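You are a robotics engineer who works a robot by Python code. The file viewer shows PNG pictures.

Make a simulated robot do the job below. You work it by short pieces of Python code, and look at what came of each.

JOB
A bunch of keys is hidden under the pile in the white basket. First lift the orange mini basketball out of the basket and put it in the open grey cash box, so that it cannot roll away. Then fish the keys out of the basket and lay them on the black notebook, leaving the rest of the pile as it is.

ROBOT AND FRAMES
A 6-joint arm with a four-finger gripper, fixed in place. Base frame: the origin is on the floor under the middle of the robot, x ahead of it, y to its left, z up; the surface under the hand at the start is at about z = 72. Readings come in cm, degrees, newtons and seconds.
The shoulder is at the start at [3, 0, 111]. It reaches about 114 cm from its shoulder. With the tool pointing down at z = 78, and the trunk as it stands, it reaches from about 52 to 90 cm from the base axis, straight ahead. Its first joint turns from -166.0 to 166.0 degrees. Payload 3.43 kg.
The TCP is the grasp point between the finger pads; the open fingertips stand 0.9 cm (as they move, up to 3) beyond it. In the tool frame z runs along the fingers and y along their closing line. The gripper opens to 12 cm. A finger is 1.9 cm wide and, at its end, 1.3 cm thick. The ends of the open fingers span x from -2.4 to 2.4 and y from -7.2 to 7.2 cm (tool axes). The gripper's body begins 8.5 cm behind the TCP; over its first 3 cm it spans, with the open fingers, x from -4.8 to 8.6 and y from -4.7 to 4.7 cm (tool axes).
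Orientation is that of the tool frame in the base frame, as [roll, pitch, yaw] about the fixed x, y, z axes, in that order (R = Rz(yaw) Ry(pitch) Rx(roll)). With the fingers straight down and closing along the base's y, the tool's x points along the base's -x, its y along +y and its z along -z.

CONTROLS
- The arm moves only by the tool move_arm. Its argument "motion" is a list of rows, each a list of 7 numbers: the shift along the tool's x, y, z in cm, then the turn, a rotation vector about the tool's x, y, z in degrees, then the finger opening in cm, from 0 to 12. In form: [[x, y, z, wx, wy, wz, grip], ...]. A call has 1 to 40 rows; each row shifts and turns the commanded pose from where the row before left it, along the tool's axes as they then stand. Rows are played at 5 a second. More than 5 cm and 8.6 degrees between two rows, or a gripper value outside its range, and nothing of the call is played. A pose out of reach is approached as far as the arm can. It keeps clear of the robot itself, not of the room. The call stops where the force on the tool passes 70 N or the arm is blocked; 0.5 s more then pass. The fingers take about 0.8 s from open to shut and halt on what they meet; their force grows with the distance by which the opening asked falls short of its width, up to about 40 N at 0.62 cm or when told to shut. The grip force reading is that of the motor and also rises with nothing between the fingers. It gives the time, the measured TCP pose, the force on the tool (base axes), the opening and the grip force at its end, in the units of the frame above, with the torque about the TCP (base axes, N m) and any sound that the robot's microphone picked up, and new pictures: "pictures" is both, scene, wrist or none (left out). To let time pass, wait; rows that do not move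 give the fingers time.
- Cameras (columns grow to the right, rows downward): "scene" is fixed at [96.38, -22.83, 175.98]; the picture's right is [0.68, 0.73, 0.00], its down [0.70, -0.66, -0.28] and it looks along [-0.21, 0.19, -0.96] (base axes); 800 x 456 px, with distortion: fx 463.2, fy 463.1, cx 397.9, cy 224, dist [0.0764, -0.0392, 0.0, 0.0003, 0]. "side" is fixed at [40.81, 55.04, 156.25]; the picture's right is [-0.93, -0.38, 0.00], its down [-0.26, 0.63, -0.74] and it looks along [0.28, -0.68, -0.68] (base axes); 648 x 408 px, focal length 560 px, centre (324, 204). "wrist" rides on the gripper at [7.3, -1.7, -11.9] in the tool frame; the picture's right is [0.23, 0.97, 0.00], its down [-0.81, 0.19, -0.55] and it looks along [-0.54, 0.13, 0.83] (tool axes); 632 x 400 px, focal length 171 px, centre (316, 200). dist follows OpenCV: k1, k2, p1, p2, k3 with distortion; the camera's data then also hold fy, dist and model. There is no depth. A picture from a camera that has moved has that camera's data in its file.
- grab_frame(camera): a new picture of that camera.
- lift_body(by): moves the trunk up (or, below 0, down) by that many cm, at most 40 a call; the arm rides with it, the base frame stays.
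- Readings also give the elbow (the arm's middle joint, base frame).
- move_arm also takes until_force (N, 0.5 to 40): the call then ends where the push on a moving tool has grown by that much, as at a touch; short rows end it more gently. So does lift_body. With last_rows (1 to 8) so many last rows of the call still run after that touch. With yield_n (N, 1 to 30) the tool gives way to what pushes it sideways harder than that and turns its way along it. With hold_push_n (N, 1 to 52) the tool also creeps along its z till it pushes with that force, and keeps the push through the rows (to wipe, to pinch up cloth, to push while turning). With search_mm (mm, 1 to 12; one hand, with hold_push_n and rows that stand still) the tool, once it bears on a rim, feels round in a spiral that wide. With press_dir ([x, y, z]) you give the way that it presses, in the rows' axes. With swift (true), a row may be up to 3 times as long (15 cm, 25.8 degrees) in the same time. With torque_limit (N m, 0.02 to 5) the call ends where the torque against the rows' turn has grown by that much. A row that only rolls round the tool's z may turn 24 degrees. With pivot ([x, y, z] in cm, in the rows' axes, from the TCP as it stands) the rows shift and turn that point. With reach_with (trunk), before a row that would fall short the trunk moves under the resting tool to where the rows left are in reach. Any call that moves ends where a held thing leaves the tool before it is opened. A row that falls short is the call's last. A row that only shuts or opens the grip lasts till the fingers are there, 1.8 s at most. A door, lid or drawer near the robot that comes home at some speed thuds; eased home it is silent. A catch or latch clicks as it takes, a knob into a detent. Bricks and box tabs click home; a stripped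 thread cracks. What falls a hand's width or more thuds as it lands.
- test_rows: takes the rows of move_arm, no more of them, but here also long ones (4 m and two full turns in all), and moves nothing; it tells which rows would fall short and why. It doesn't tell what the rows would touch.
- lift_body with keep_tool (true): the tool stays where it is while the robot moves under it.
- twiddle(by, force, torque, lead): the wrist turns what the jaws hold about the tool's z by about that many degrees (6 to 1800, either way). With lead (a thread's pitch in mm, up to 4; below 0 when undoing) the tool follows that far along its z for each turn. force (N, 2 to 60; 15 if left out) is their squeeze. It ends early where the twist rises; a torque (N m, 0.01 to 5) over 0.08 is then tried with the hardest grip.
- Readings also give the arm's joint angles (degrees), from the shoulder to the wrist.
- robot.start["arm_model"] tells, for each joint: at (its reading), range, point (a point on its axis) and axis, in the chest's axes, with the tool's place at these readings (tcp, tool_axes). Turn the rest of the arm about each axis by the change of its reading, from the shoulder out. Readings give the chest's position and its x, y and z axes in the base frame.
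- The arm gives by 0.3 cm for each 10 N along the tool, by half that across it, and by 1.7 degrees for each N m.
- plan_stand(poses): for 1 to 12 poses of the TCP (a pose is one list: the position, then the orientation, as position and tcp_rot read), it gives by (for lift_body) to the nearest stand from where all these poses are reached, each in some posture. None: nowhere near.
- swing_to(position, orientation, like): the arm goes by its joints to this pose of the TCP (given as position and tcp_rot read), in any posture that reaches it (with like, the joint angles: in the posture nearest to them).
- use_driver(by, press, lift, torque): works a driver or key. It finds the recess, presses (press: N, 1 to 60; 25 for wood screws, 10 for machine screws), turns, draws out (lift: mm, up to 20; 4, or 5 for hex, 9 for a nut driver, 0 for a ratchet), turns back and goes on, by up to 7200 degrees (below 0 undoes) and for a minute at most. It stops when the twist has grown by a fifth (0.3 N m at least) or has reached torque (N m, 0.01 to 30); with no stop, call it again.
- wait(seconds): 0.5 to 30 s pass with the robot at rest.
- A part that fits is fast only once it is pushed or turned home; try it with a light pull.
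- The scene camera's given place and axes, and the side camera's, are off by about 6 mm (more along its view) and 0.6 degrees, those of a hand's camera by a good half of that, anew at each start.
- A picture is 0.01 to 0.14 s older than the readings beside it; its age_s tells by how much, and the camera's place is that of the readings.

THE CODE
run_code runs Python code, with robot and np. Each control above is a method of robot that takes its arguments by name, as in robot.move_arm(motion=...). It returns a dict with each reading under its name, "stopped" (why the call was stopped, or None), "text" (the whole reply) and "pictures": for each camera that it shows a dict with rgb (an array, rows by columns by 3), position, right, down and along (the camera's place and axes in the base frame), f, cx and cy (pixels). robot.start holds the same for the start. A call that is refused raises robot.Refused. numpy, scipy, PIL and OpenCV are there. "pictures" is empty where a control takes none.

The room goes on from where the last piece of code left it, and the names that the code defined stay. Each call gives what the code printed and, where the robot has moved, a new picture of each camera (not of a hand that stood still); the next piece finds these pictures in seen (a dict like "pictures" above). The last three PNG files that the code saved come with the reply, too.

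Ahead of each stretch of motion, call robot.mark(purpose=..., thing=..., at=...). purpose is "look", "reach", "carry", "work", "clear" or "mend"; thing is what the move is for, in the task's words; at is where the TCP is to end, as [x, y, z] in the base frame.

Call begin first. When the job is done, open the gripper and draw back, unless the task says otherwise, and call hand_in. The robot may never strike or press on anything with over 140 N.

Request:
begin()

```text
The code runs in /workdir/runs/start0.
time_s: 0.0
position: [54.01, -8.86, 107.82]
tcp_rot: [-180.0, -0.1, 179.9]
contact_force: [1.1, -0.3, -0.3]
wrist_torque: [-0.01, 0.0, 0.02]
gripper_width: 11.94
gripper_force: 0.1
joint angles: [9.9, 11.8, 0.0, 120.5, 0.0, 89.9, -9.9]
elbow: [11.13, -1.52, 151.72]
trunk travel left (down, up): [-9.7, 44.3]
chest position: [0.26, 0.1, 110.99]
chest axes: [[1.0, 0.0, -0.0024], [0.0, 1.0, -0.0002], [0.0024, 0.0002, 1.0]]
at 0 s; pictures: scene, wrist, side
```

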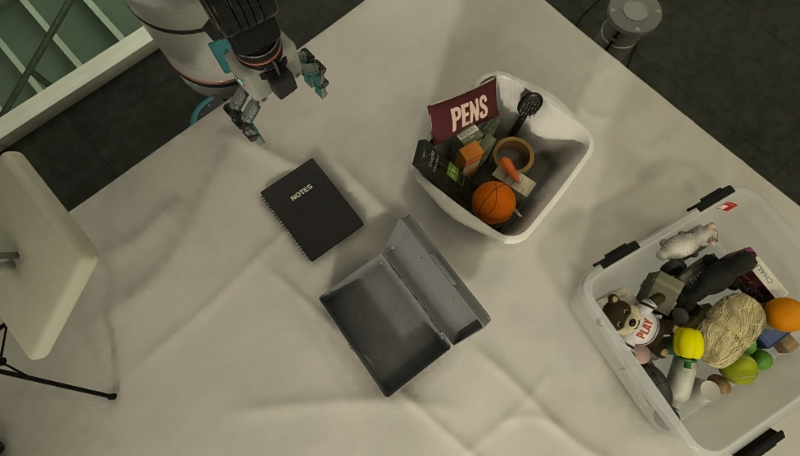

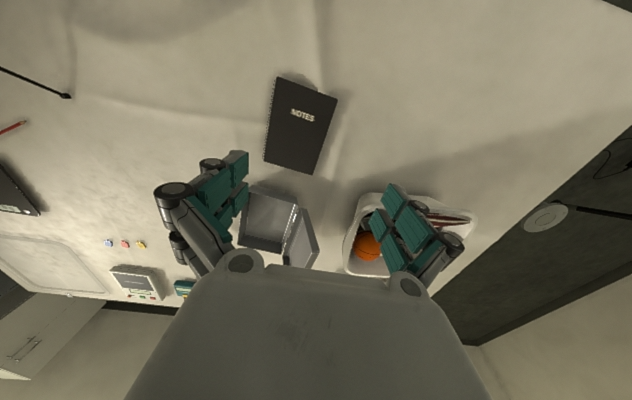

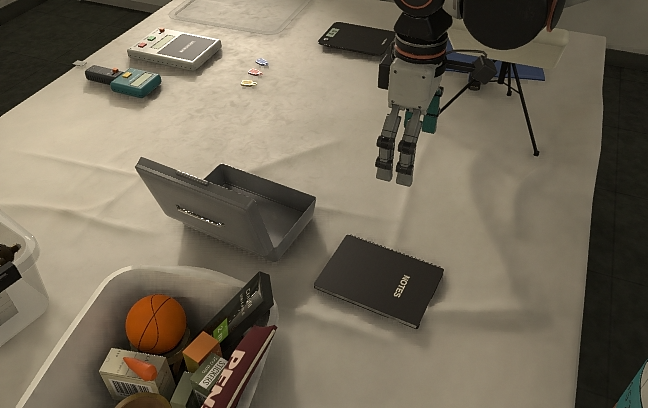

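```python
import cv2, os
from PIL import Image
print(os.getcwd())
st=robot.start
print(st.keys())
print(st['arm_model'])
for k,v in st['pictures'].items():
    print(k,{a:(b if a!='rgb' else b.shape) for a,b in v.items()})
def crop(p,box,scale,name,gain=1.0,gamma=1.0):
    im=p['rgb'] if isinstance(p,dict) else p
    x0,y0,x1,y1=box
    c=np.array(im)[y0:y1,x0:x1].astype(np.float32)/255
    c=np.clip((c**gamma)*gain,0,1)
    c=cv2.resize(c,None,fx=scale,fy=scale,interpolation=cv2.INTER_CUBIC)
    Image.fromarray((np.clip(c,0,1)*255).astype(np.uint8)).save(name)
P0=st['pictures']
crop(P0['scene'],(400,55,610,255),5,'a.png',gamma=0.7)
crop(P0['side'],(0,240,310,408),4,'b.png',gamma=0.7)
crop(P0['wrist'],(220,160,500,300),4,'c.png',gamma=0.7)
```

```text
/workdir/runs/start0
dict_keys(['stopped', 'text', 'time_s', 'position', 'tcp_rot', 'contact_force', 'wrist_torque', 'gripper_width', 'gripper_force', 'joint angles', 'elbow', 'trunk travel left (down, up)', 'chest position', 'chest axes', 'pictures', 'arm_model'])
{'at': [9.88, 11.77, 0.0, 120.48, 0.01, 89.92, -9.89], 'range': [[-164.0, 164.0], [-52.0, 84.0], [0.0, 0.0], [28.0, 167.0], [-164.0, 164.0], [-115.0, 115.0], [-172.0, 172.0]], 'point': [[2.77, -0.02, -17.42], [2.73, -0.03, 0.08], [5.21, -0.47, 12.3], [10.99, -1.49, 40.83], [43.64, -7.17, 21.42], [53.49, -8.88, 21.45], [53.52, -8.88, 14.95]], 'axis': [[0.0024, 0.0002, -1.0], [0.0, 0.0, 0.0], [0.0, 0.0, 0.0], [0.0, 0.0, 0.0], [0.9852, -0.1716, 0.0023], [0.1716, 0.9852, 0.0008], [0.0039, 0.0002, -1.0]], 'slides': [False, False, False, False, False, False, False], 'tcp': [53.59, -8.88, -2.85], 'tool_axes': [[-1.0, 0.0, -0.0039], [-0.0001, 1.0, 0.0002], [0.0039, 0.0002, -1.0]]}
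scene {'position': array([ 96.38, -22.83, 175.98]), 'right': array([0.6844, 0.7291, 0.    ]), 'down': array([ 0.6994, -0.6565, -0.2826]), 'along': array([-0.2061,  0.1934, -0.9592]), 'f': 463.2, 'cx': 397.9, 'cy': 224.0, 'fy': 463.1, 'dist': array([ 0.0764, -0.0392,  0.    ,  0.0003,  0.    ]), 'model': 'radial', 'age_s': 0.05, 'rgb': (456, 800, 3)}
wrist {'position': array([ 46.73, -10.48, 119.63]), 'right': array([-2.311e-01,  9.729e-01,  5.000e-04]), 'down': array([0.8115, 0.1924, 0.5517]), 'along': array([ 0.5367,  0.1278, -0.8341]), 'f': 171.2, 'cx': 316.0, 'cy': 200.0, 'age_s': 0.033, 'rgb': (400, 632, 3)}
side {'position': array([ 40.81,  55.04, 156.25]), 'right': array([-0.9264, -0.3765,  0.    ]), 'down': array([-0.2552,  0.628 , -0.7351]), 'along': array([ 0.2768, -0.681 , -0.6779]), 'f': 560.5, 'cx': 324.0, 'cy': 204.0, 'age_s': 0.035, 'rgb': (408, 648, 3)}
at 0 s; pictures: a.png, b.png, c.png
```

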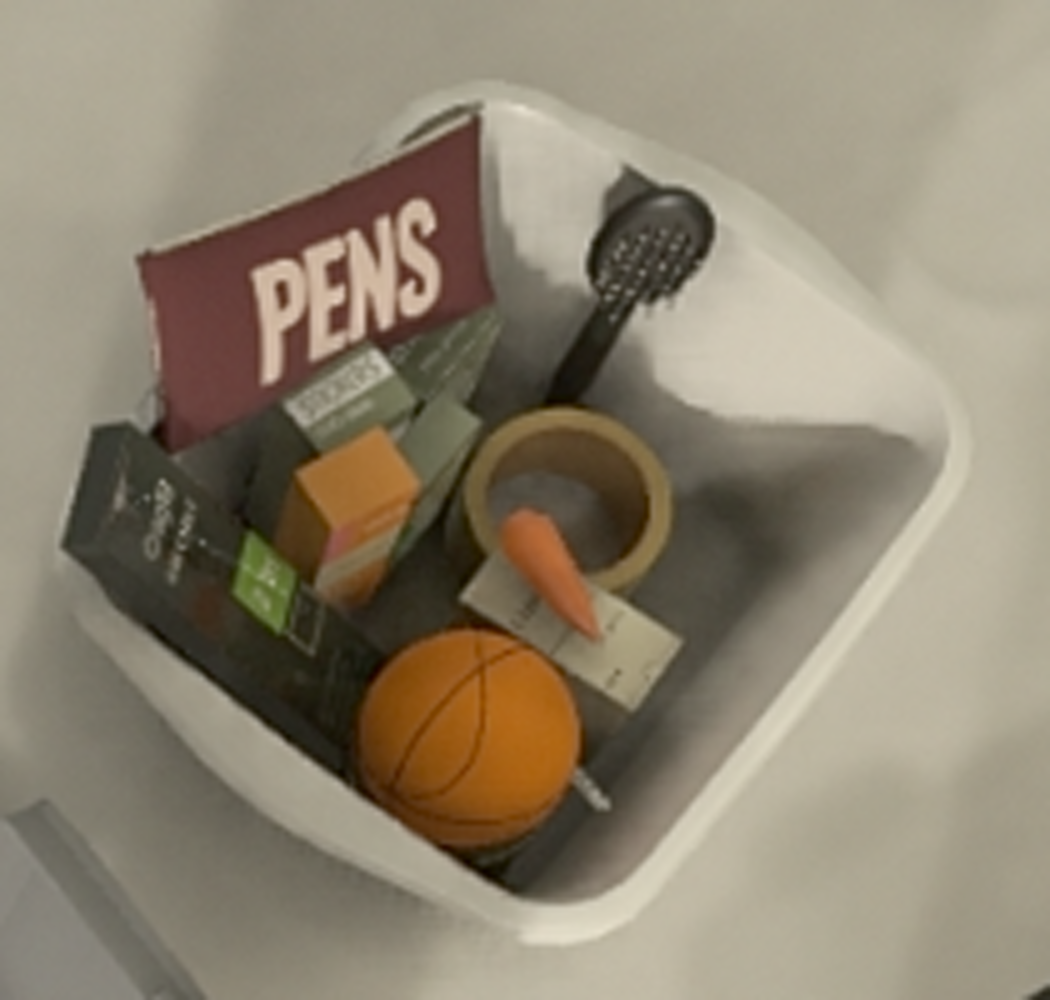

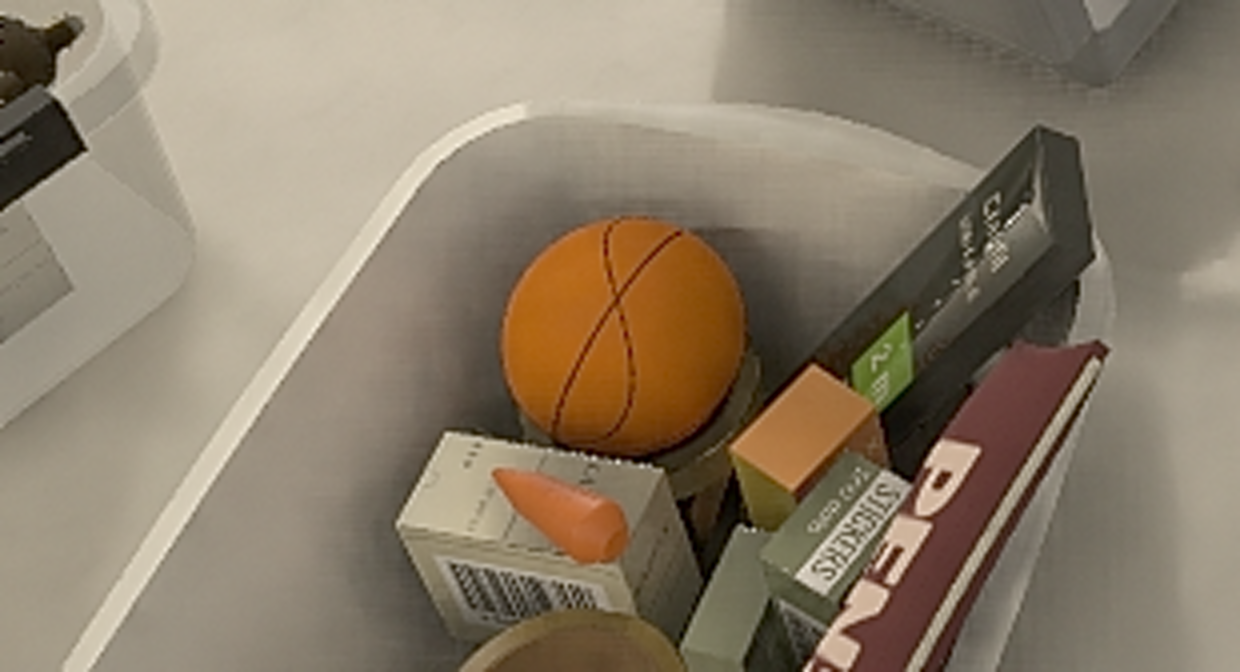

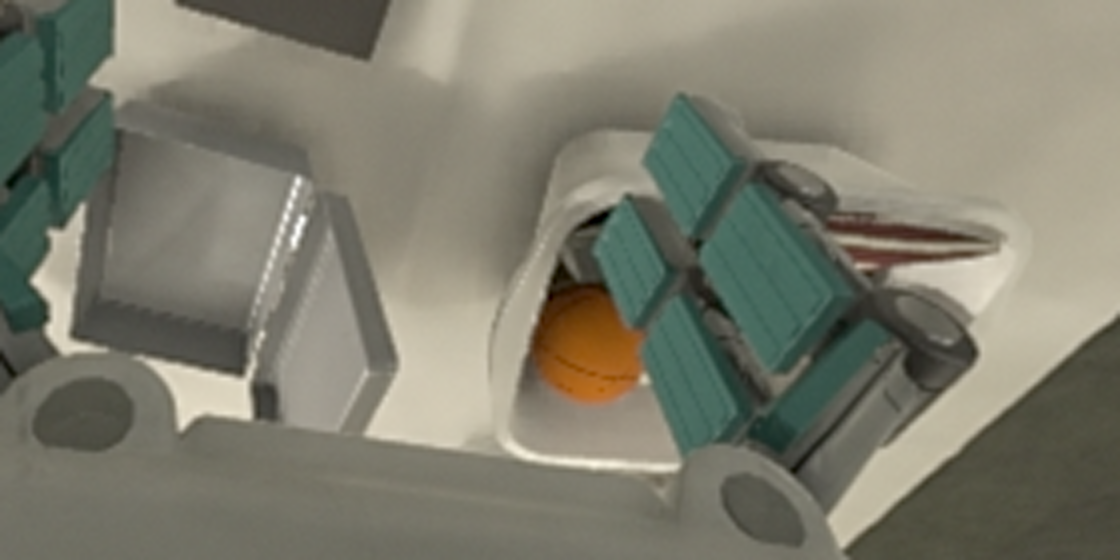

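```python
from scipy.spatial.transform import Rotation as Rot, Slerp
from scipy.optimize import least_squares
np.set_printoptions(precision=2,suppress=True)
def Kmat(p): return np.array([[p['f'],0,p['cx']],[0,p.get('fy',p['f']),p['cy']],[0,0,1.]])
def ray(p,uv):
    if 'dist' in p:
        x,y=cv2.undistortPoints(np.array([[uv]],float),Kmat(p),np.array(p['dist']))[0,0]
    else:
        x=(uv[0]-p['cx'])/p['f'];y=(uv[1]-p['cy'])/p['f']
    d=x*np.array(p['right'])+y*np.array(p['down'])+np.array(p['along'])
    return np.array(p['position']),d/np.linalg.norm(d)
def proj(p,X):
    X=np.atleast_2d(np.array(X,float))-p['position']
    C=np.stack([X@p['right'],X@p['down'],X@p['along']],1)
    uv,_=cv2.projectPoints(C,np.zeros(3),np.zeros(3),Kmat(p),np.array(p.get('dist',np.zeros(5)),float))
    return uv[:,0,:]
def onz(p,uv,z):
    o,d=ray(p,uv); return o+d*(z-o[2])/d[2]
def tri(*obs):
    A=np.zeros((3,3));b=np.zeros(3);R=[ray(p,uv) for p,uv in obs]
    for o,d in R:
        M=np.eye(3)-np.outer(d,d);A+=M;b+=M@o
    X=np.linalg.solve(A,b)
    return X,np.array([np.linalg.norm(np.cross(X-o,d)) for o,d in R])
def avg(cam,n=8):
    fr=[robot.grab_frame(camera=cam)['pictures'][cam] for i in range(n)]
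    p=dict(fr[-1]);p['rgb']=np.mean([f['rgb'].astype(np.float32) for f in fr],0);return p
S0=avg('scene');D0=avg('side');W0=avg('wrist')
def sc(u,v): return (400+(u+.5)/5-.5,55+(v+.5)/5-.5)
def sd(u,v): return ((u+.5)/4-.5,240+(v+.5)/4-.5)
def wr(u,v): return (220+(u+.5)/4-.5,160+(v+.5)/4-.5)
B,e=tri((S0,sc(469,738)),(D0,sd(624,337)));print('ball',B,e)
print(np.linalg.norm(B-S0['position'])*22.2/463.2/1.04, np.linalg.norm(B-D0['position'])*30/560/1.1)
print('carrot tip',tri((S0,sc(597,640)),(D0,sd(493,472))))
print('box corner',tri((S0,sc(683,640)),(D0,sd(396,522))))
print('box corner',tri((S0,sc(634,711)),(D0,sd(446,433))))
print('box corner',tri((S0,sc(459,599)),(D0,sd(661,467))))
print('orange corner',tri((S0,sc(420,485)),(D0,sd(731,447))),tri((S0,sc(335,528)),(D0,sd(731,447))))
print('dark box',tri((S0,sc(63,545)),(D0,sd(1037,126))))
print('pens',tri((S0,sc(140,256)),(D0,sd(1105,346))))
for a,b in [((312,158),(417,328)),((364,224),(314,286)),((311,261),(347,235)),((261,193),(444,268))]:
    print('nb',tri((S0,a),(D0,b)))
crop(S0,(300,200,510,410),5,'a.png',gamma=0.7)
crop(D0,(120,140,460,340),4,'b.png',gamma=0.7)
crop(S0,(460,150,560,250),10,'c.png',gamma=0.55)
```

```text
ball [86.5  15.28 79.82] [0.14 0.14]
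4.788674050509474 4.749244820095219
carrot tip (array([87.27, 22.59, 80.17]), array([0.22, 0.22]))
box corner (array([89.76, 25.56, 79.59]), array([0.16, 0.16]))
box corner (array([90.54, 21.58, 79.49]), array([0.16, 0.16]))
box corner (array([81.68, 19.77, 79.71]), array([0.17, 0.17]))
orange corner (array([77.46, 20.26, 84.26]), array([0.02, 0.02])) (array([77.17, 18.23, 82.08]), array([1.72, 1.72]))
dark box (array([71.07,  5.75, 89.63]), array([0.65, 0.65]))
pens (array([64.03, 15.71, 91.76]), array([0.09, 0.09]))
nb (array([47.49, -5.63, 71.91]), array([0.01, 0.01]))
nb (array([68.45, -7.64, 71.65]), array([0.08, 0.08]))
nb (array([ 67.02, -22.31,  72.3 ]), array([0.05, 0.05]))
nb (array([ 46.38, -20.41,  72.75]), array([0.21, 0.21]))
at 0 s; pictures: a.png, b.png, c.png
```

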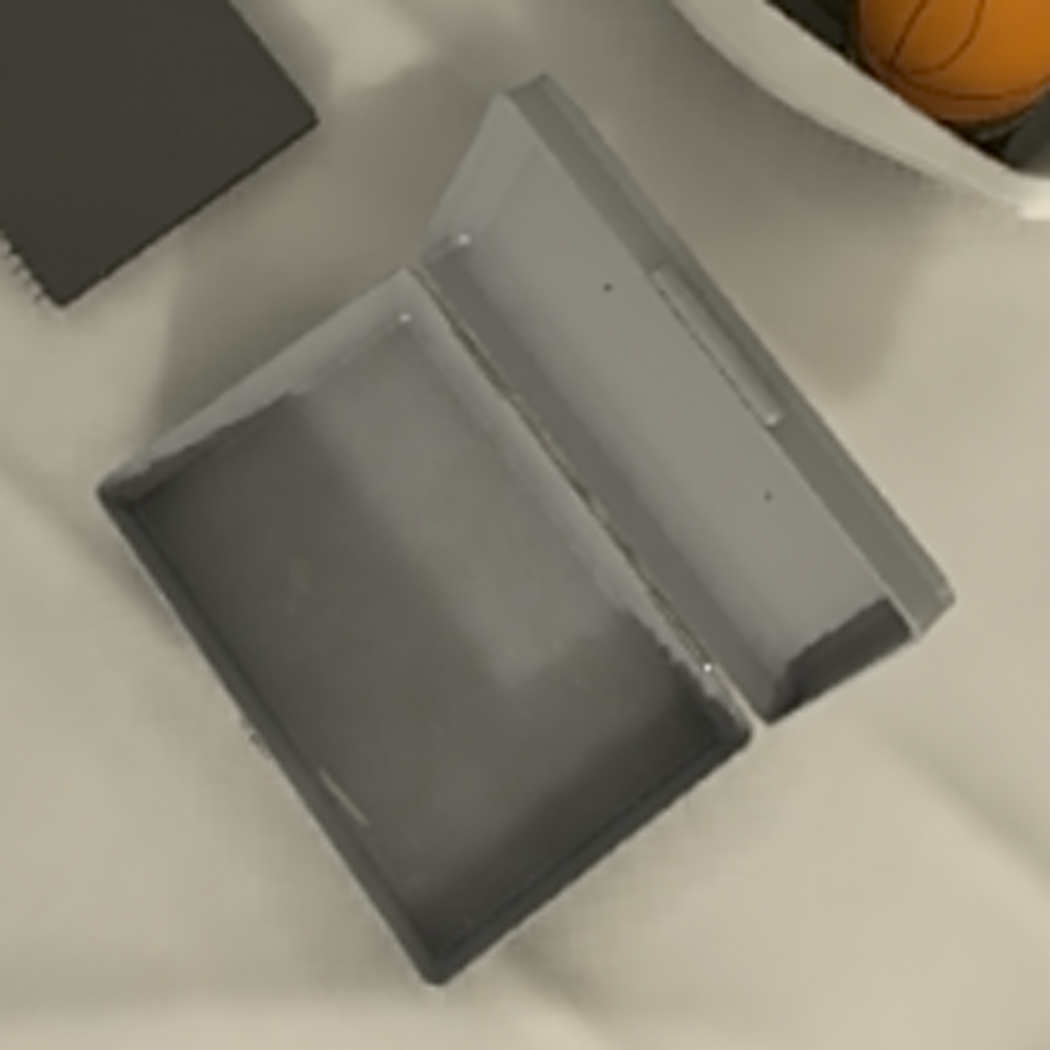

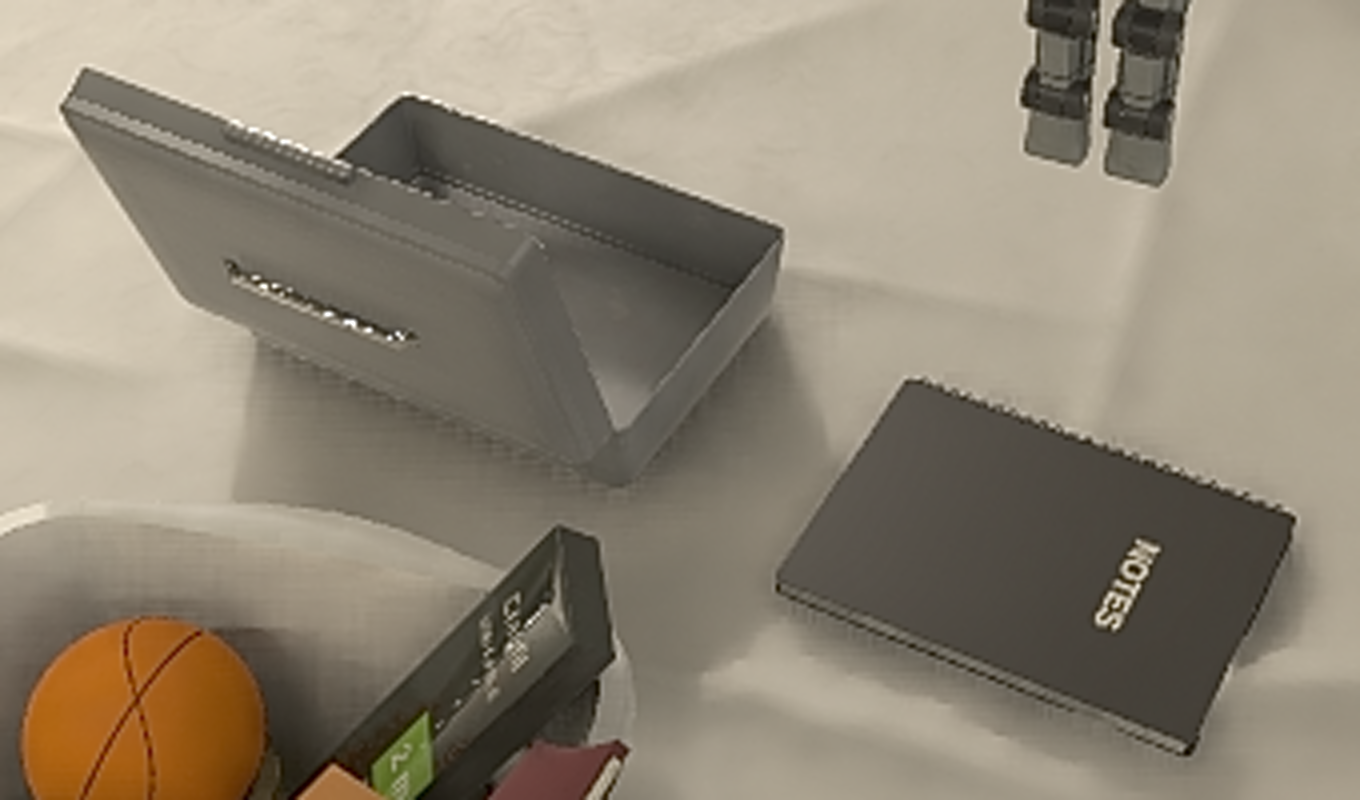

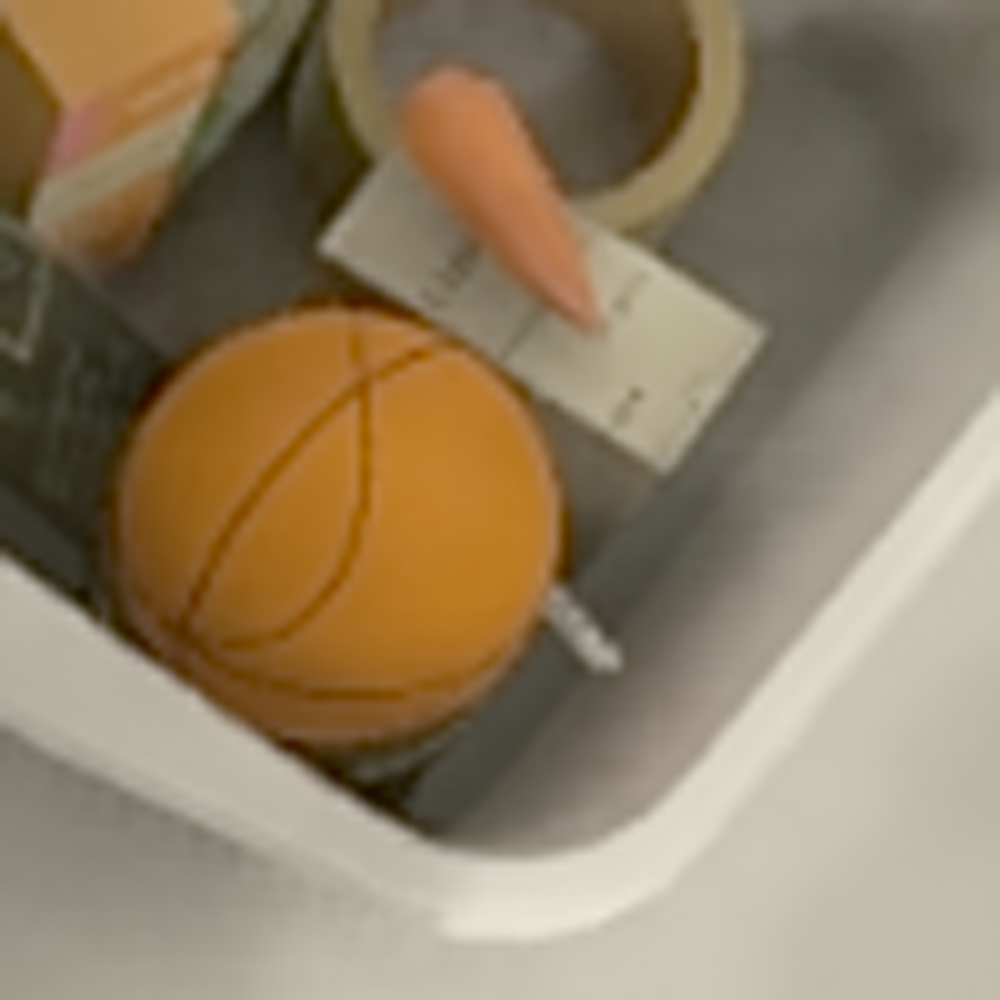

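```python
def s2(u,v): return (300+(u+.5)/5-.5,200+(v+.5)/5-.5)
def d2(u,v): return (120+(u+.5)/4-.5,140+(v+.5)/4-.5)
for n,a,b in [('box near-right',(97,490),(783,230)),('far right',(435,987),(408,95)),('near hinge',(408,268),(620,436)),('lid near in',(503,97),(533,236)),('lid near out',(546,75),(503,285)),('lid far in',(915,640),(84,68)),('lid far out',(955,598),(61,108))]:
    print(n,tri((S0,s2(*a)),(D0,d2(*b))))
print(onz(S0,s2(752,738),76.5))
def ortho(p,z,xr,yr,s=25,gamma=0.7,grid=5):
    # top view: up = +x, left = +y
    xs=np.arange(xr[1],xr[0],-1/s);ys=np.arange(yr[1],yr[0],-1/s)
    Y,X=np.meshgrid(ys,xs)
    Pn=np.stack([X.ravel(),Y.ravel(),np.full(X.size,z)],1)-p['position']
    C=np.stack([Pn@p['right'],Pn@p['down'],Pn@p['along']],1)
    x=C[:,0]/C[:,2];y=C[:,1]/C[:,2]
    if 'dist' in p:
        k1,k2,p1,p2,k3=p['dist'];r2=x*x+y*y;q=1+k1*r2+k2*r2*r2
        x,y=x*q+2*p1*x*y+p2*(r2+2*x*x),y*q+p1*(r2+2*y*y)+2*p2*x*y
    u=(x*p['f']+p['cx']).reshape(X.shape).astype(np.float32);v=(y*p.get('fy',p['f'])+p['cy']).reshape(X.shape).astype(np.float32)
    im=cv2.remap((np.array(p['rgb'],np.float32)/255)**gamma,u,v,cv2.INTER_CUBIC)
    im=(np.clip(im,0,1)*255).astype(np.uint8).copy()
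    ov=im.copy()
    for x in range(int(np.ceil(xr[0]/grid))*grid,int(xr[1])+1,grid):
        r=int((xr[1]-x)*s);cv2.line(ov,(0,r),(im.shape[1],r),(0,255,255),1)
    for y in range(int(np.ceil(yr[0]/grid))*grid,int(yr[1])+1,grid):
        c=int((yr[1]-y)*s);cv2.line(ov,(c,0),(c,im.shape[0]),(0,255,255),1)
    im=cv2.addWeighted(im,.75,ov,.25,0)
    for x in range(int(np.ceil(xr[0]/grid))*grid,int(xr[1])+1,grid):
        cv2.putText(im,str(x),(0,int((xr[1]-x)*s)-2),0,.45,(0,255,255),1)
    for y in range(int(np.ceil(yr[0]/grid))*grid,int(yr[1])+1,grid):
        cv2.putText(im,str(y),(int((yr[1]-y)*s)+2,12),0,.45,(0,255,255),1)
    return im
ims=[]
for z in (85,87,89):
    a=ortho(S0,z,(60,102),(0,45),s=12);b=ortho(D0,z,(60,102),(0,45),s=12)
    ims.append(np.vstack([a,b]))
Image.fromarray(np.hstack(ims)).save('a.png')
crop(S0,(190,20,350,160),6,'b.png',gamma=0.7)
crop(D0,(350,10,480,200),5,'c.png',gamma=0.7)
```

```text
box near-right (array([ 75.62, -26.13,  76.85]), array([0.15, 0.15]))
far right (array([ 99.91, -28.99,  76.56]), array([0.2, 0.2]))
near hinge (array([77.43, -9.94, 76.3 ]), array([0.11, 0.11]))
lid near in (array([78.16, -5.14, 93.1 ]), array([0., 0.]))
lid near out (array([78.48, -3.05, 92.  ]), array([0.1, 0.1]))
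lid far in (array([102.58,  -8.03,  92.78]), array([0.24, 0.24]))
lid far out (array([102.54,  -5.86,  92.06]), array([0.18, 0.18]))
[101.7  -13.08  76.5 ]
at 0 s; pictures: a.png, b.png, c.png
```

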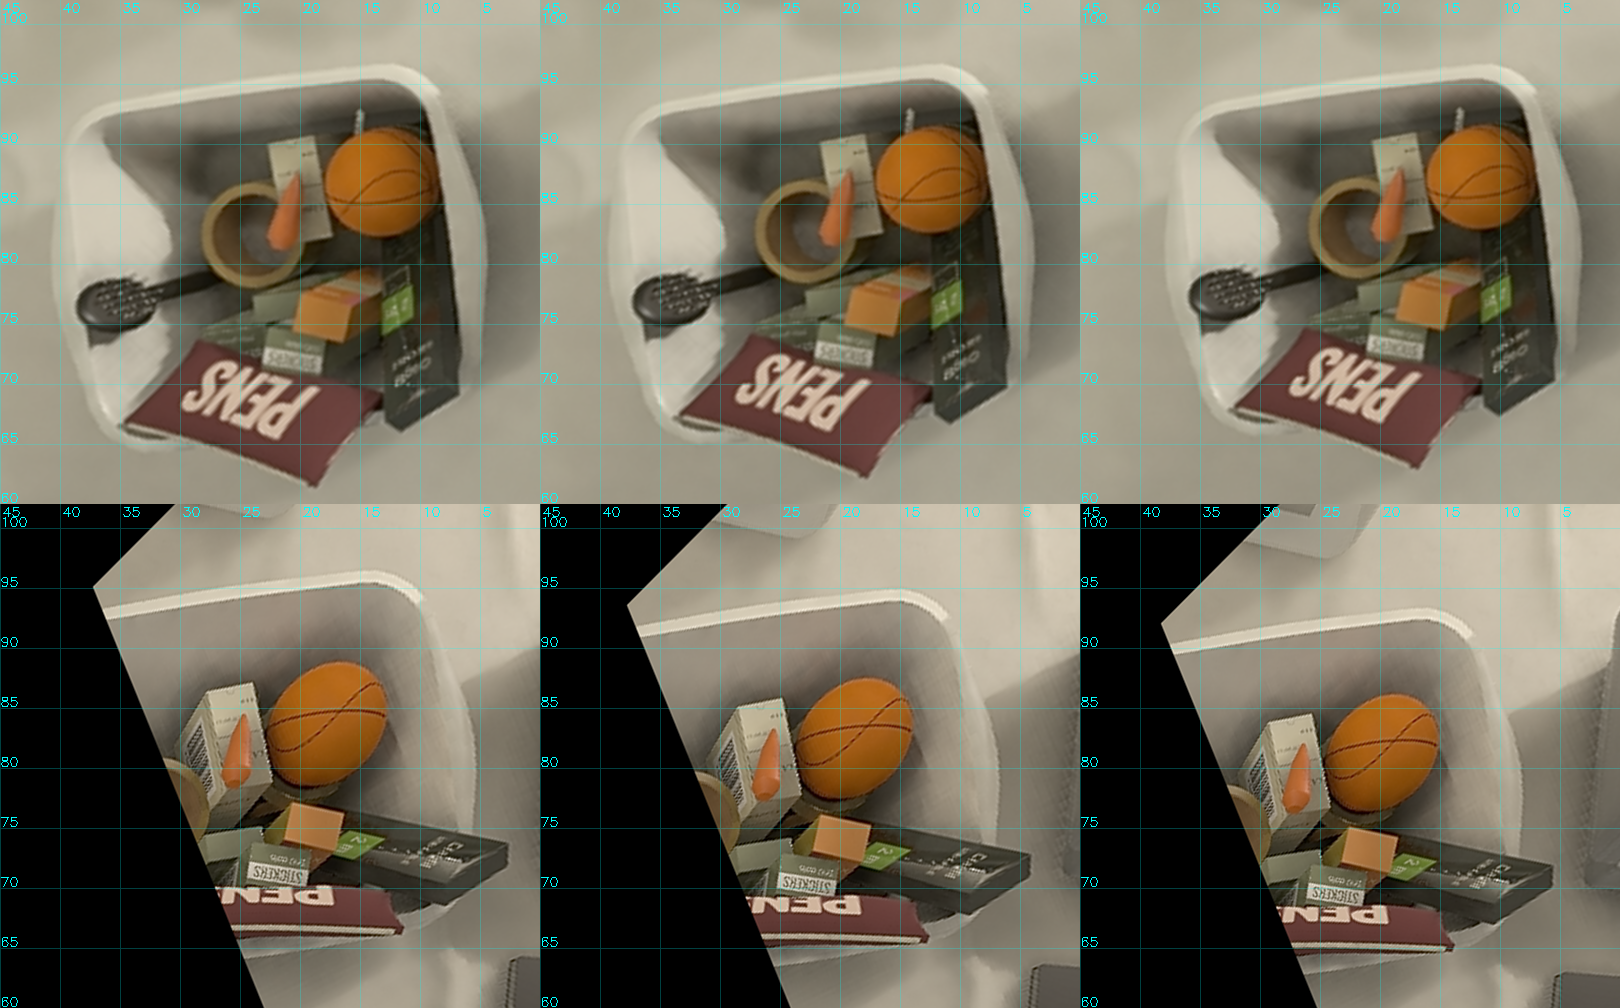

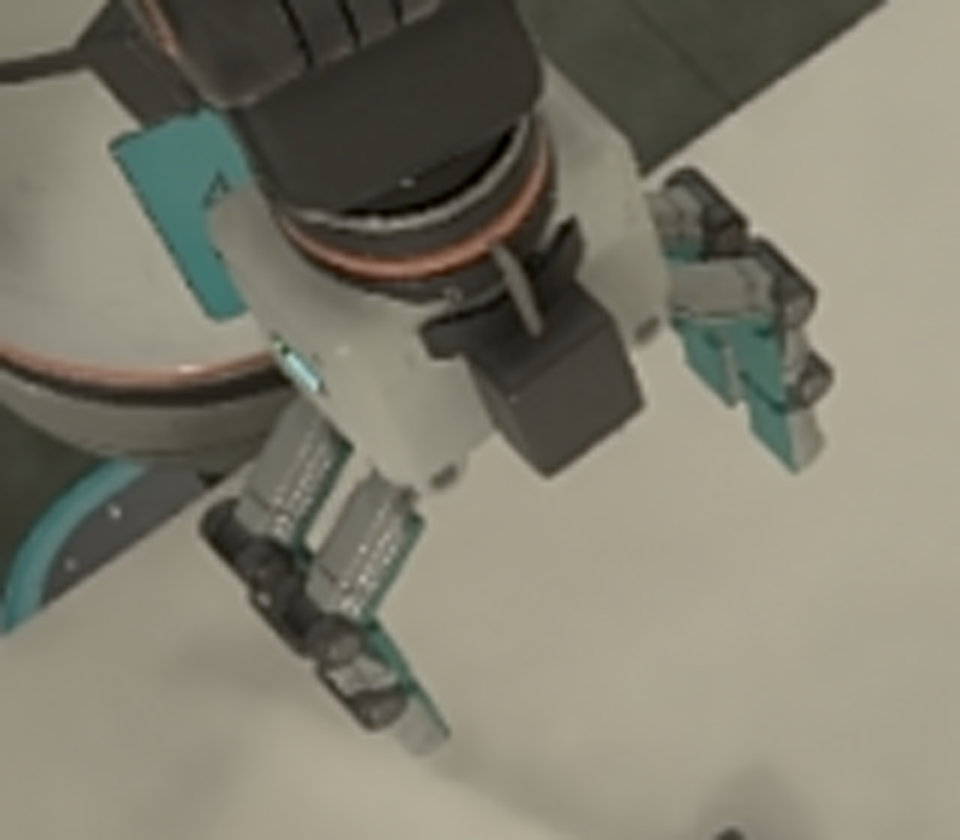

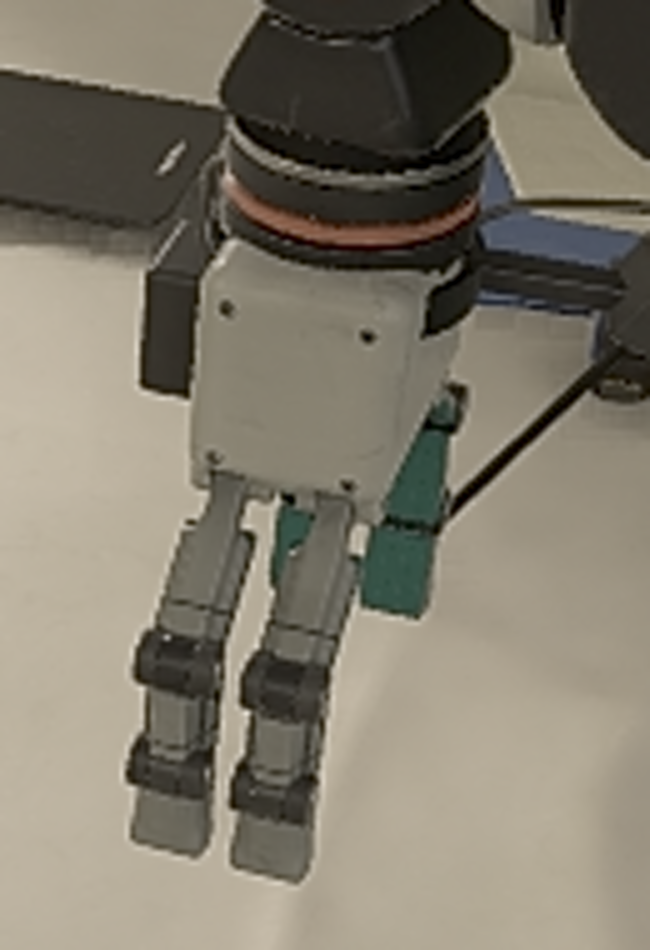

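```python
def pose(r): return np.array(r['position'],float),Rot.from_euler('xyz',r['tcp_rot'],degrees=True)
p0,R0=pose(st)
tips=np.array([[x,y,0.9] for x in(-2.4,2.4) for y in(-7.2,-6,6,7.2)])
T=p0+R0.apply(tips)
print(np.c_[tips,(proj(S0,T)-[190,20]+.5)*6,(proj(D0,T)-[350,10]+.5)*5,proj(W0,T)])
for n,a,b in [('or1',(380,426),(796,497)),('or2',(293,473),(876,410)),('or3',(335,528),(812,364)),('green1',(247,531),(913,372)),('green2',(231,590),(909,313)),('green3',(281,635),(850,372)),('green4',(298,575),(860,425))]:
    print(n,tri((S0,sc(*a)),(D0,sd(*b))))
print('ball3',tri((S0,sc(469,738)),(D0,sd(624,337)),(W0,wr(592,345))))
print('keytip',onz(S0,(460+61.5-.5,150+66-.5),72.3))
def Rdown(a,tilt=None):
    a=np.radians(a)
    R=Rot.from_matrix(np.array([[-np.sin(a),np.cos(a),0],[np.cos(a),np.sin(a),0],[0,0,-1]]).T)
    if tilt is not None: R=Rot.from_rotvec(tilt,degrees=True)*R
    return R
def pl(p,R): return list(map(float,p))+list(map(float,R.as_euler('xyz',degrees=True)))
print(robot.plan_stand(poses=[pl([86.5,15.3,80],Rdown(8)),pl([86.5,15.3,104],Rdown(8)),pl([86,-20.5,77],Rdown(-7)),pl([86,-20.5,104],Rdown(-7))])['text'])
print(robot.plan_stand(poses=[pl([89,17,74],Rdown(8)),pl([58,-14,75],Rdown(8))])['text'])
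```

```text
[[ -2.4   -7.2    0.9  421.24 750.63 273.53 570.39 228.88 197.22]
 [ -2.4   -6.     0.9  456.25 723.23 262.47 591.26 242.88 199.86]
 [ -2.4    6.     0.9  793.37 457.51 139.   824.32 368.69 223.61]
 [ -2.4    7.2    0.9  825.9  431.68 125.2  850.37 380.01 225.74]
 [  2.4   -7.2    0.9  309.77 632.4  426.64 604.47 226.19 143.37]
 [  2.4   -6.     0.9  344.79 605.66 416.9  626.01 243.08 147.21]
 [  2.4    6.     0.9  681.95 346.16 307.87 866.93 391.75 181.  ]
 [  2.4    7.2    0.9  714.48 320.91 295.66 893.9  404.86 183.98]]
or1 (array([74.26, 21.08, 84.07]), array([0.01, 0.01]))
or2 (array([73.33, 16.78, 84.15]), array([0.07, 0.07]))
or3 (array([76.45, 16.1 , 84.5 ]), array([0.06, 0.06]))
green1 (array([73.53, 13.98, 82.7 ]), array([0.05, 0.05]))
green2 (array([75.03, 11.56, 82.65]), array([0.09, 0.09]))
green3 (array([77.36, 12.95, 79.24]), array([0.15, 0.15]))
green4 (array([75.74, 15.28, 79.59]), array([0.07, 0.07]))
ball3 (array([86.16, 15.76, 80.29]), array([0.75, 0.19, 0.84]))
keytip [92.25 20.43 72.3 ]
by: None
by: None
at 0 s; pictures: scene, wrist, side
```

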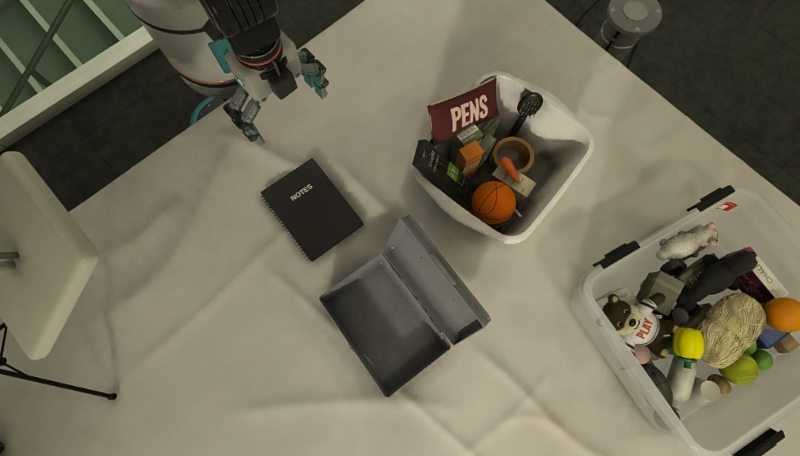

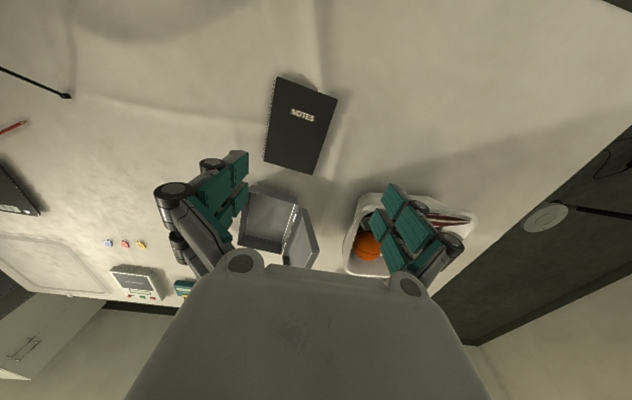

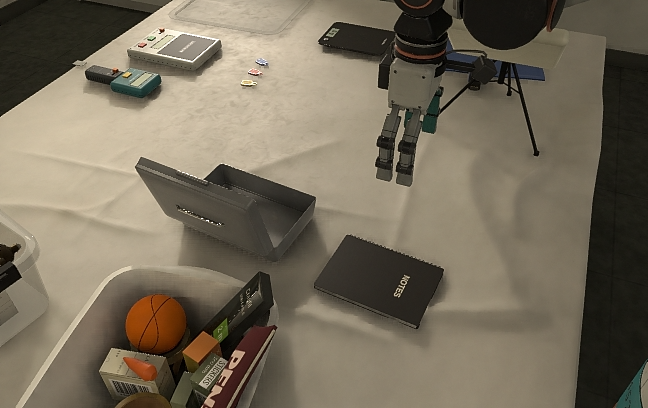

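```python
def rel(pa,Ra,pb,Rb,g):
    return list(map(float,Ra.inv().apply(np.array(pb,float)-pa)))+list(map(float,(Ra.inv()*Rb).as_rotvec(degrees=True)))+[float(g)]
def test(wps,start=None):
    p,R=start if start else (p0,R0);rows=[]
    for q,Q in wps:
        rows.append(rel(np.array(p,float),R,q,Q,12));p,R=q,Q
    return robot.test_rows(motion=rows)['text']
print(test([([84,13,102],Rdown(8)),([86.5,15.3,95],Rdown(8)),([86.5,15.3,80],Rdown(8)),([86.5,15.3,102],Rdown(8)),([85,-20.3,102],Rdown(-7)),([85,-20.3,77],Rdown(-7))]))
for q in ([86.5,15.3,80],[86.5,15.3,95],[85,-20.3,77],[86,16,74],[89,17,74],[58,-14,75],[84,13,102]):
    print(q,robot.plan_stand(poses=[pl(q,Rdown(8))])['text'],'|',test([(q,Rdown(8))]))
```

```text
every row is in reach
[86.5, 15.3, 80] by: 0.0 | every row is in reach
[86.5, 15.3, 95] by: 0.0 | every row is in reach
[85, -20.3, 77] by: 0.0 | every row is in reach
[86, 16, 74] by: None | every row is in reach
[89, 17, 74] by: None | would fall short: row 1 (row 1: joint 2 at its end (1 is at the shoulder); short by 1.8 cm and 3.0 degrees; the last pose is in reach with the trunk moved by -5.0 cm; with reach_with the robot looks for a place from which the rows are in reach)
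[58, -14, 75] by: 0.0 | every row is in reach
[84, 13, 102] by: 10.0 | every row is in reach
at 0 s; pictures: scene, wrist, side
```

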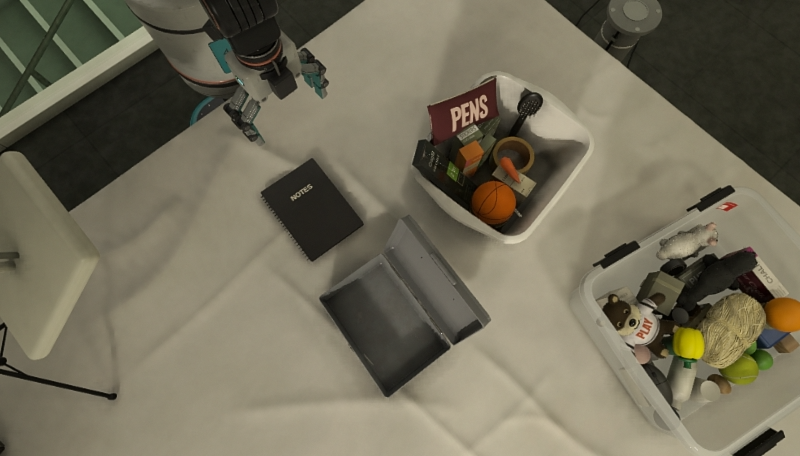

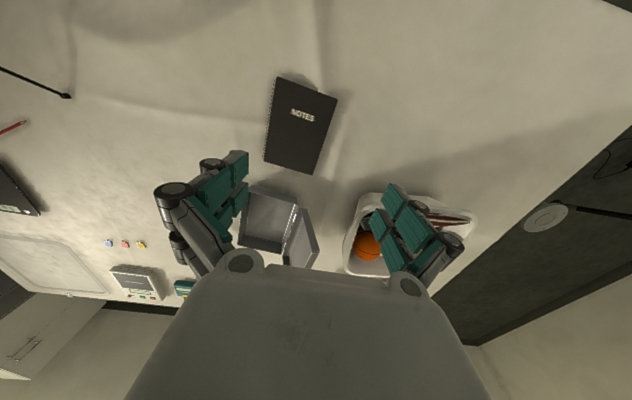

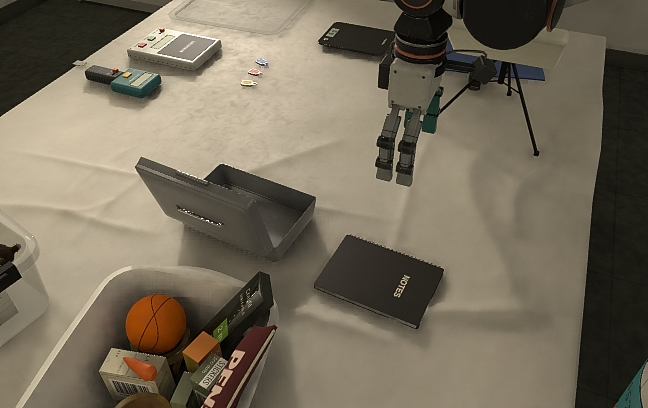

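```python
from scipy.ndimage import gaussian_filter1d
cur={'p':p0.copy(),'R':R0,'g':12.0}
def plan(wps,v=4.0,w=7.0,blend=2.0,ramp=2.0):
    # wps: (pos, Rot, grip); smooth path with eased ends
    P=[cur['p']]+[np.array(x[0],float) for x in wps];Rs=[cur['R']]+[x[1] for x in wps];G=[cur['g']]+[x[2] for x in wps]
    d=[max(np.linalg.norm(P[i+1]-P[i])/v,np.degrees((Rs[i].inv()*Rs[i+1]).magnitude())/w,1e-3) for i in range(len(wps))]
    s=np.r_[0,np.cumsum(d)];L=s[-1];sl=Slerp(s,Rot.concatenate(Rs))
    ss=np.linspace(0,L,2001);PP=np.stack([np.interp(ss,s,[p[k] for p in P]) for k in range(3)],1)
    if len(wps)>1 and blend>0:
        sig=min(blend/v/L*2000,450);E=np.vstack([2*PP[0]-PP[:0:-1],PP,2*PP[-1]-PP[-2::-1]])
        PP=gaussian_filter1d(E,sig,axis=0)[2000:4001]
    n=1
    while True:
        k=np.arange(n)+1;sp=np.minimum(1,np.minimum(k,n+1-k)/(ramp+1))
        if sp.sum()>=L:break
        n+=1
    t=np.clip(np.cumsum(sp)/sp.sum()*L,0,L)
    rows=[];p,R=cur['p'],cur['R'];path=[]
    for ti in t:
        q=np.array([np.interp(ti,ss,PP[:,k]) for k in range(3)]);Q=sl(ti)
        rows.append(rel(p,R,q,Q,np.interp(ti,s,G)));p,R=q,Q;path.append(q)
    return rows,np.array(path)
def upd(r,g=None):
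    cur['p'],cur['R']=pose(r)
    if g is not None: cur['g']=g
    print(r['text'])
def go(wps,v=4.0,w=7.0,blend=2.0,ramp=2.0,extra=[],**kw):
    rows,path=plan(wps,v,w,blend,ramp);rows=rows+extra
    t=robot.test_rows(motion=rows)['text']
    if 'every row' not in t and 'reach_with' not in kw:
        print('NOT RUN',t);return None
    r=robot.move_arm(motion=rows,**kw);upd(r,rows[-1][6]);return r
robot.mark(purpose='reach',thing='orange mini basketball',at=[86.4,15.3,80.2])
r=go([([83,13,101],Rdown(8),11.4),([86.4,15.3,92],Rdown(0),11.2)])
```

```text
time_s: 4.8
position: [86.33, 15.35, 91.97]
tcp_rot: [179.9, -0.2, 90.2]
contact_force: [-0.3, 0.0, 0.1]
wrist_torque: [-0.04, -0.01, -0.05]
gripper_width: 11.1
gripper_force: 0.1
joint angles: [-10.3, 64.9, 0.0, 108.0, 0.3, 89.6, 100.1]
elbow: [39.9, 6.72, 128.73]
joints allow a turn about the tool's z of: [70.0, -270.0]
trunk travel left (down, up): [-9.7, 44.3]
chest position: [0.43, 0.14, 111.02]
chest axes: [[1.0, 0.0, -0.0045], [0.0, 1.0, -0.0013], [0.0045, 0.0013, 1.0]]
at 5 s; pictures: scene, wrist, side
```

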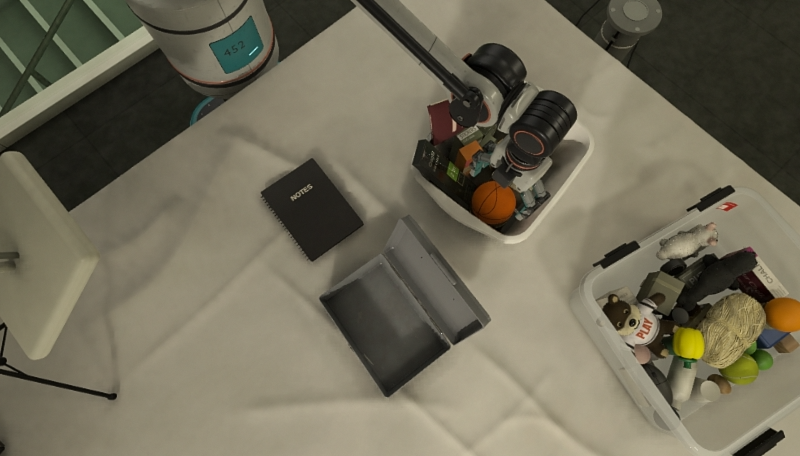

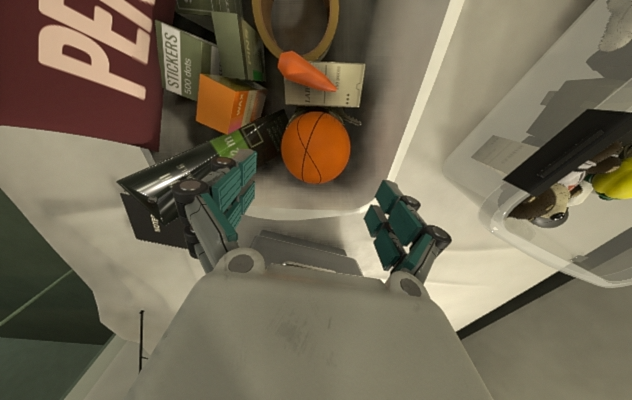

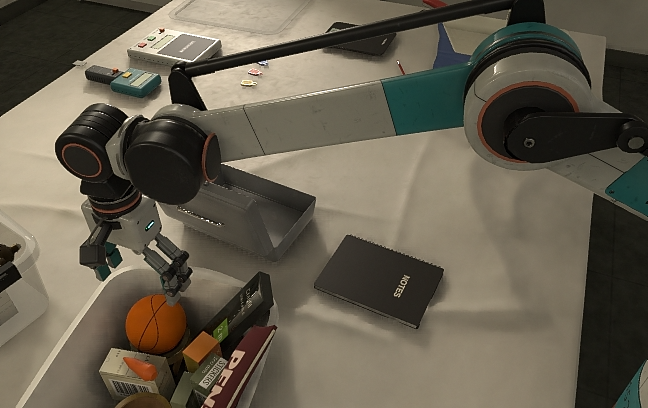

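```python
W1=avg('wrist');S1=avg('scene',4);D1=avg('side',4)
crop(W1,(190,30,430,230),5,'a.png',gamma=0.65)
def ballfit(p,seed):
    im=np.clip(p['rgb'],0,255).astype(np.uint8);h=cv2.cvtColor(im,cv2.COLOR_RGB2HSV)
    m=((h[...,0]>4)&(h[...,0]<20)&(h[...,1]>170)&(h[...,2]>45)).astype(np.uint8)
    m=cv2.morphologyEx(m,cv2.MORPH_CLOSE,np.ones((3,3)))
    cs,_=cv2.findContours(m,cv2.RETR_EXTERNAL,cv2.CHAIN_APPROX_NONE)
    c=[c for c in cs if cv2.pointPolygonTest(c,seed,False)>0][0][:,0,:]
    D=np.array([ray(p,u)[1] for u in c])
    k=np.ones(len(D),bool)
    for i in range(4):
        n=np.linalg.lstsq(D[k],np.ones(k.sum()),rcond=None)[0];res=D@n-1;k=np.abs(res)<2*res[k].std()
    ang=np.arccos(1/np.linalg.norm(n))+0.3/p['f'];return n/np.linalg.norm(n),ang
out=[]
for p,s in ((W1,(316,148)),(S0,(494,202)),(D0,(156,324))):
    n,a=ballfit(p,s);out.append((p,proj(p,p['position']+n)[0]))
    print(np.degrees(a),[p['position']+n*rr/np.sin(a) for rr in (4.7,4.8,4.9,5.0)])
print(tri(*out),tri(out[0],out[1]),tri(out[0],out[2]))
for uv,z in [((365,63),79.6),((360,107),79.6),((285,104),79.6),((200,73),84.1),((239,92),84.3),((228,134),84.5),((393,170),84.3),((420,100),84.3),((300,207),84.3),((360,124),72.3)]:
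    print(uv,onz(W1,uv,z))
```

```text
11.076196131330837 [array([86.2 , 15.76, 80.52]), array([86.24, 15.62, 80.02]), array([86.27, 15.47, 79.53]), array([86.31, 15.32, 79.03])]
2.6180087018941633 [array([86.47, 14.9 , 80.77]), array([86.26, 15.7 , 78.74]), array([86.05, 16.51, 76.71]), array([85.84, 17.31, 74.69])]
2.800403504737562 [array([86.03, 15.83, 80.94]), array([87.  , 15.  , 79.34]), array([87.96, 14.16, 77.73]), array([88.92, 13.33, 76.13])]
(array([86.4 , 15.4 , 79.94]), array([0.23, 0.16, 0.21])) (array([86.3 , 15.44, 79.4 ]), array([0.02, 0.02])) (array([86.17, 15.78, 80.73]), array([0.05, 0.05]))
(365, 63) [89.38 26.12 79.6 ]
(360, 107) [90.44 21.93 79.6 ]
(285, 104) [81.25 20.05 79.6 ]
(200, 73) [73.81 21.19 84.1 ]
(239, 92) [77.41 20.52 84.3 ]
(228, 134) [76.3  16.29 84.5 ]
(393, 170) [95.8  16.58 84.3 ]
(420, 100) [94.87 24.03 84.3 ]
(300, 207) [85.7   8.39 84.3 ]
(360, 124) [93.15 19.31 72.3 ]
at 5 s; pictures: a.png
```

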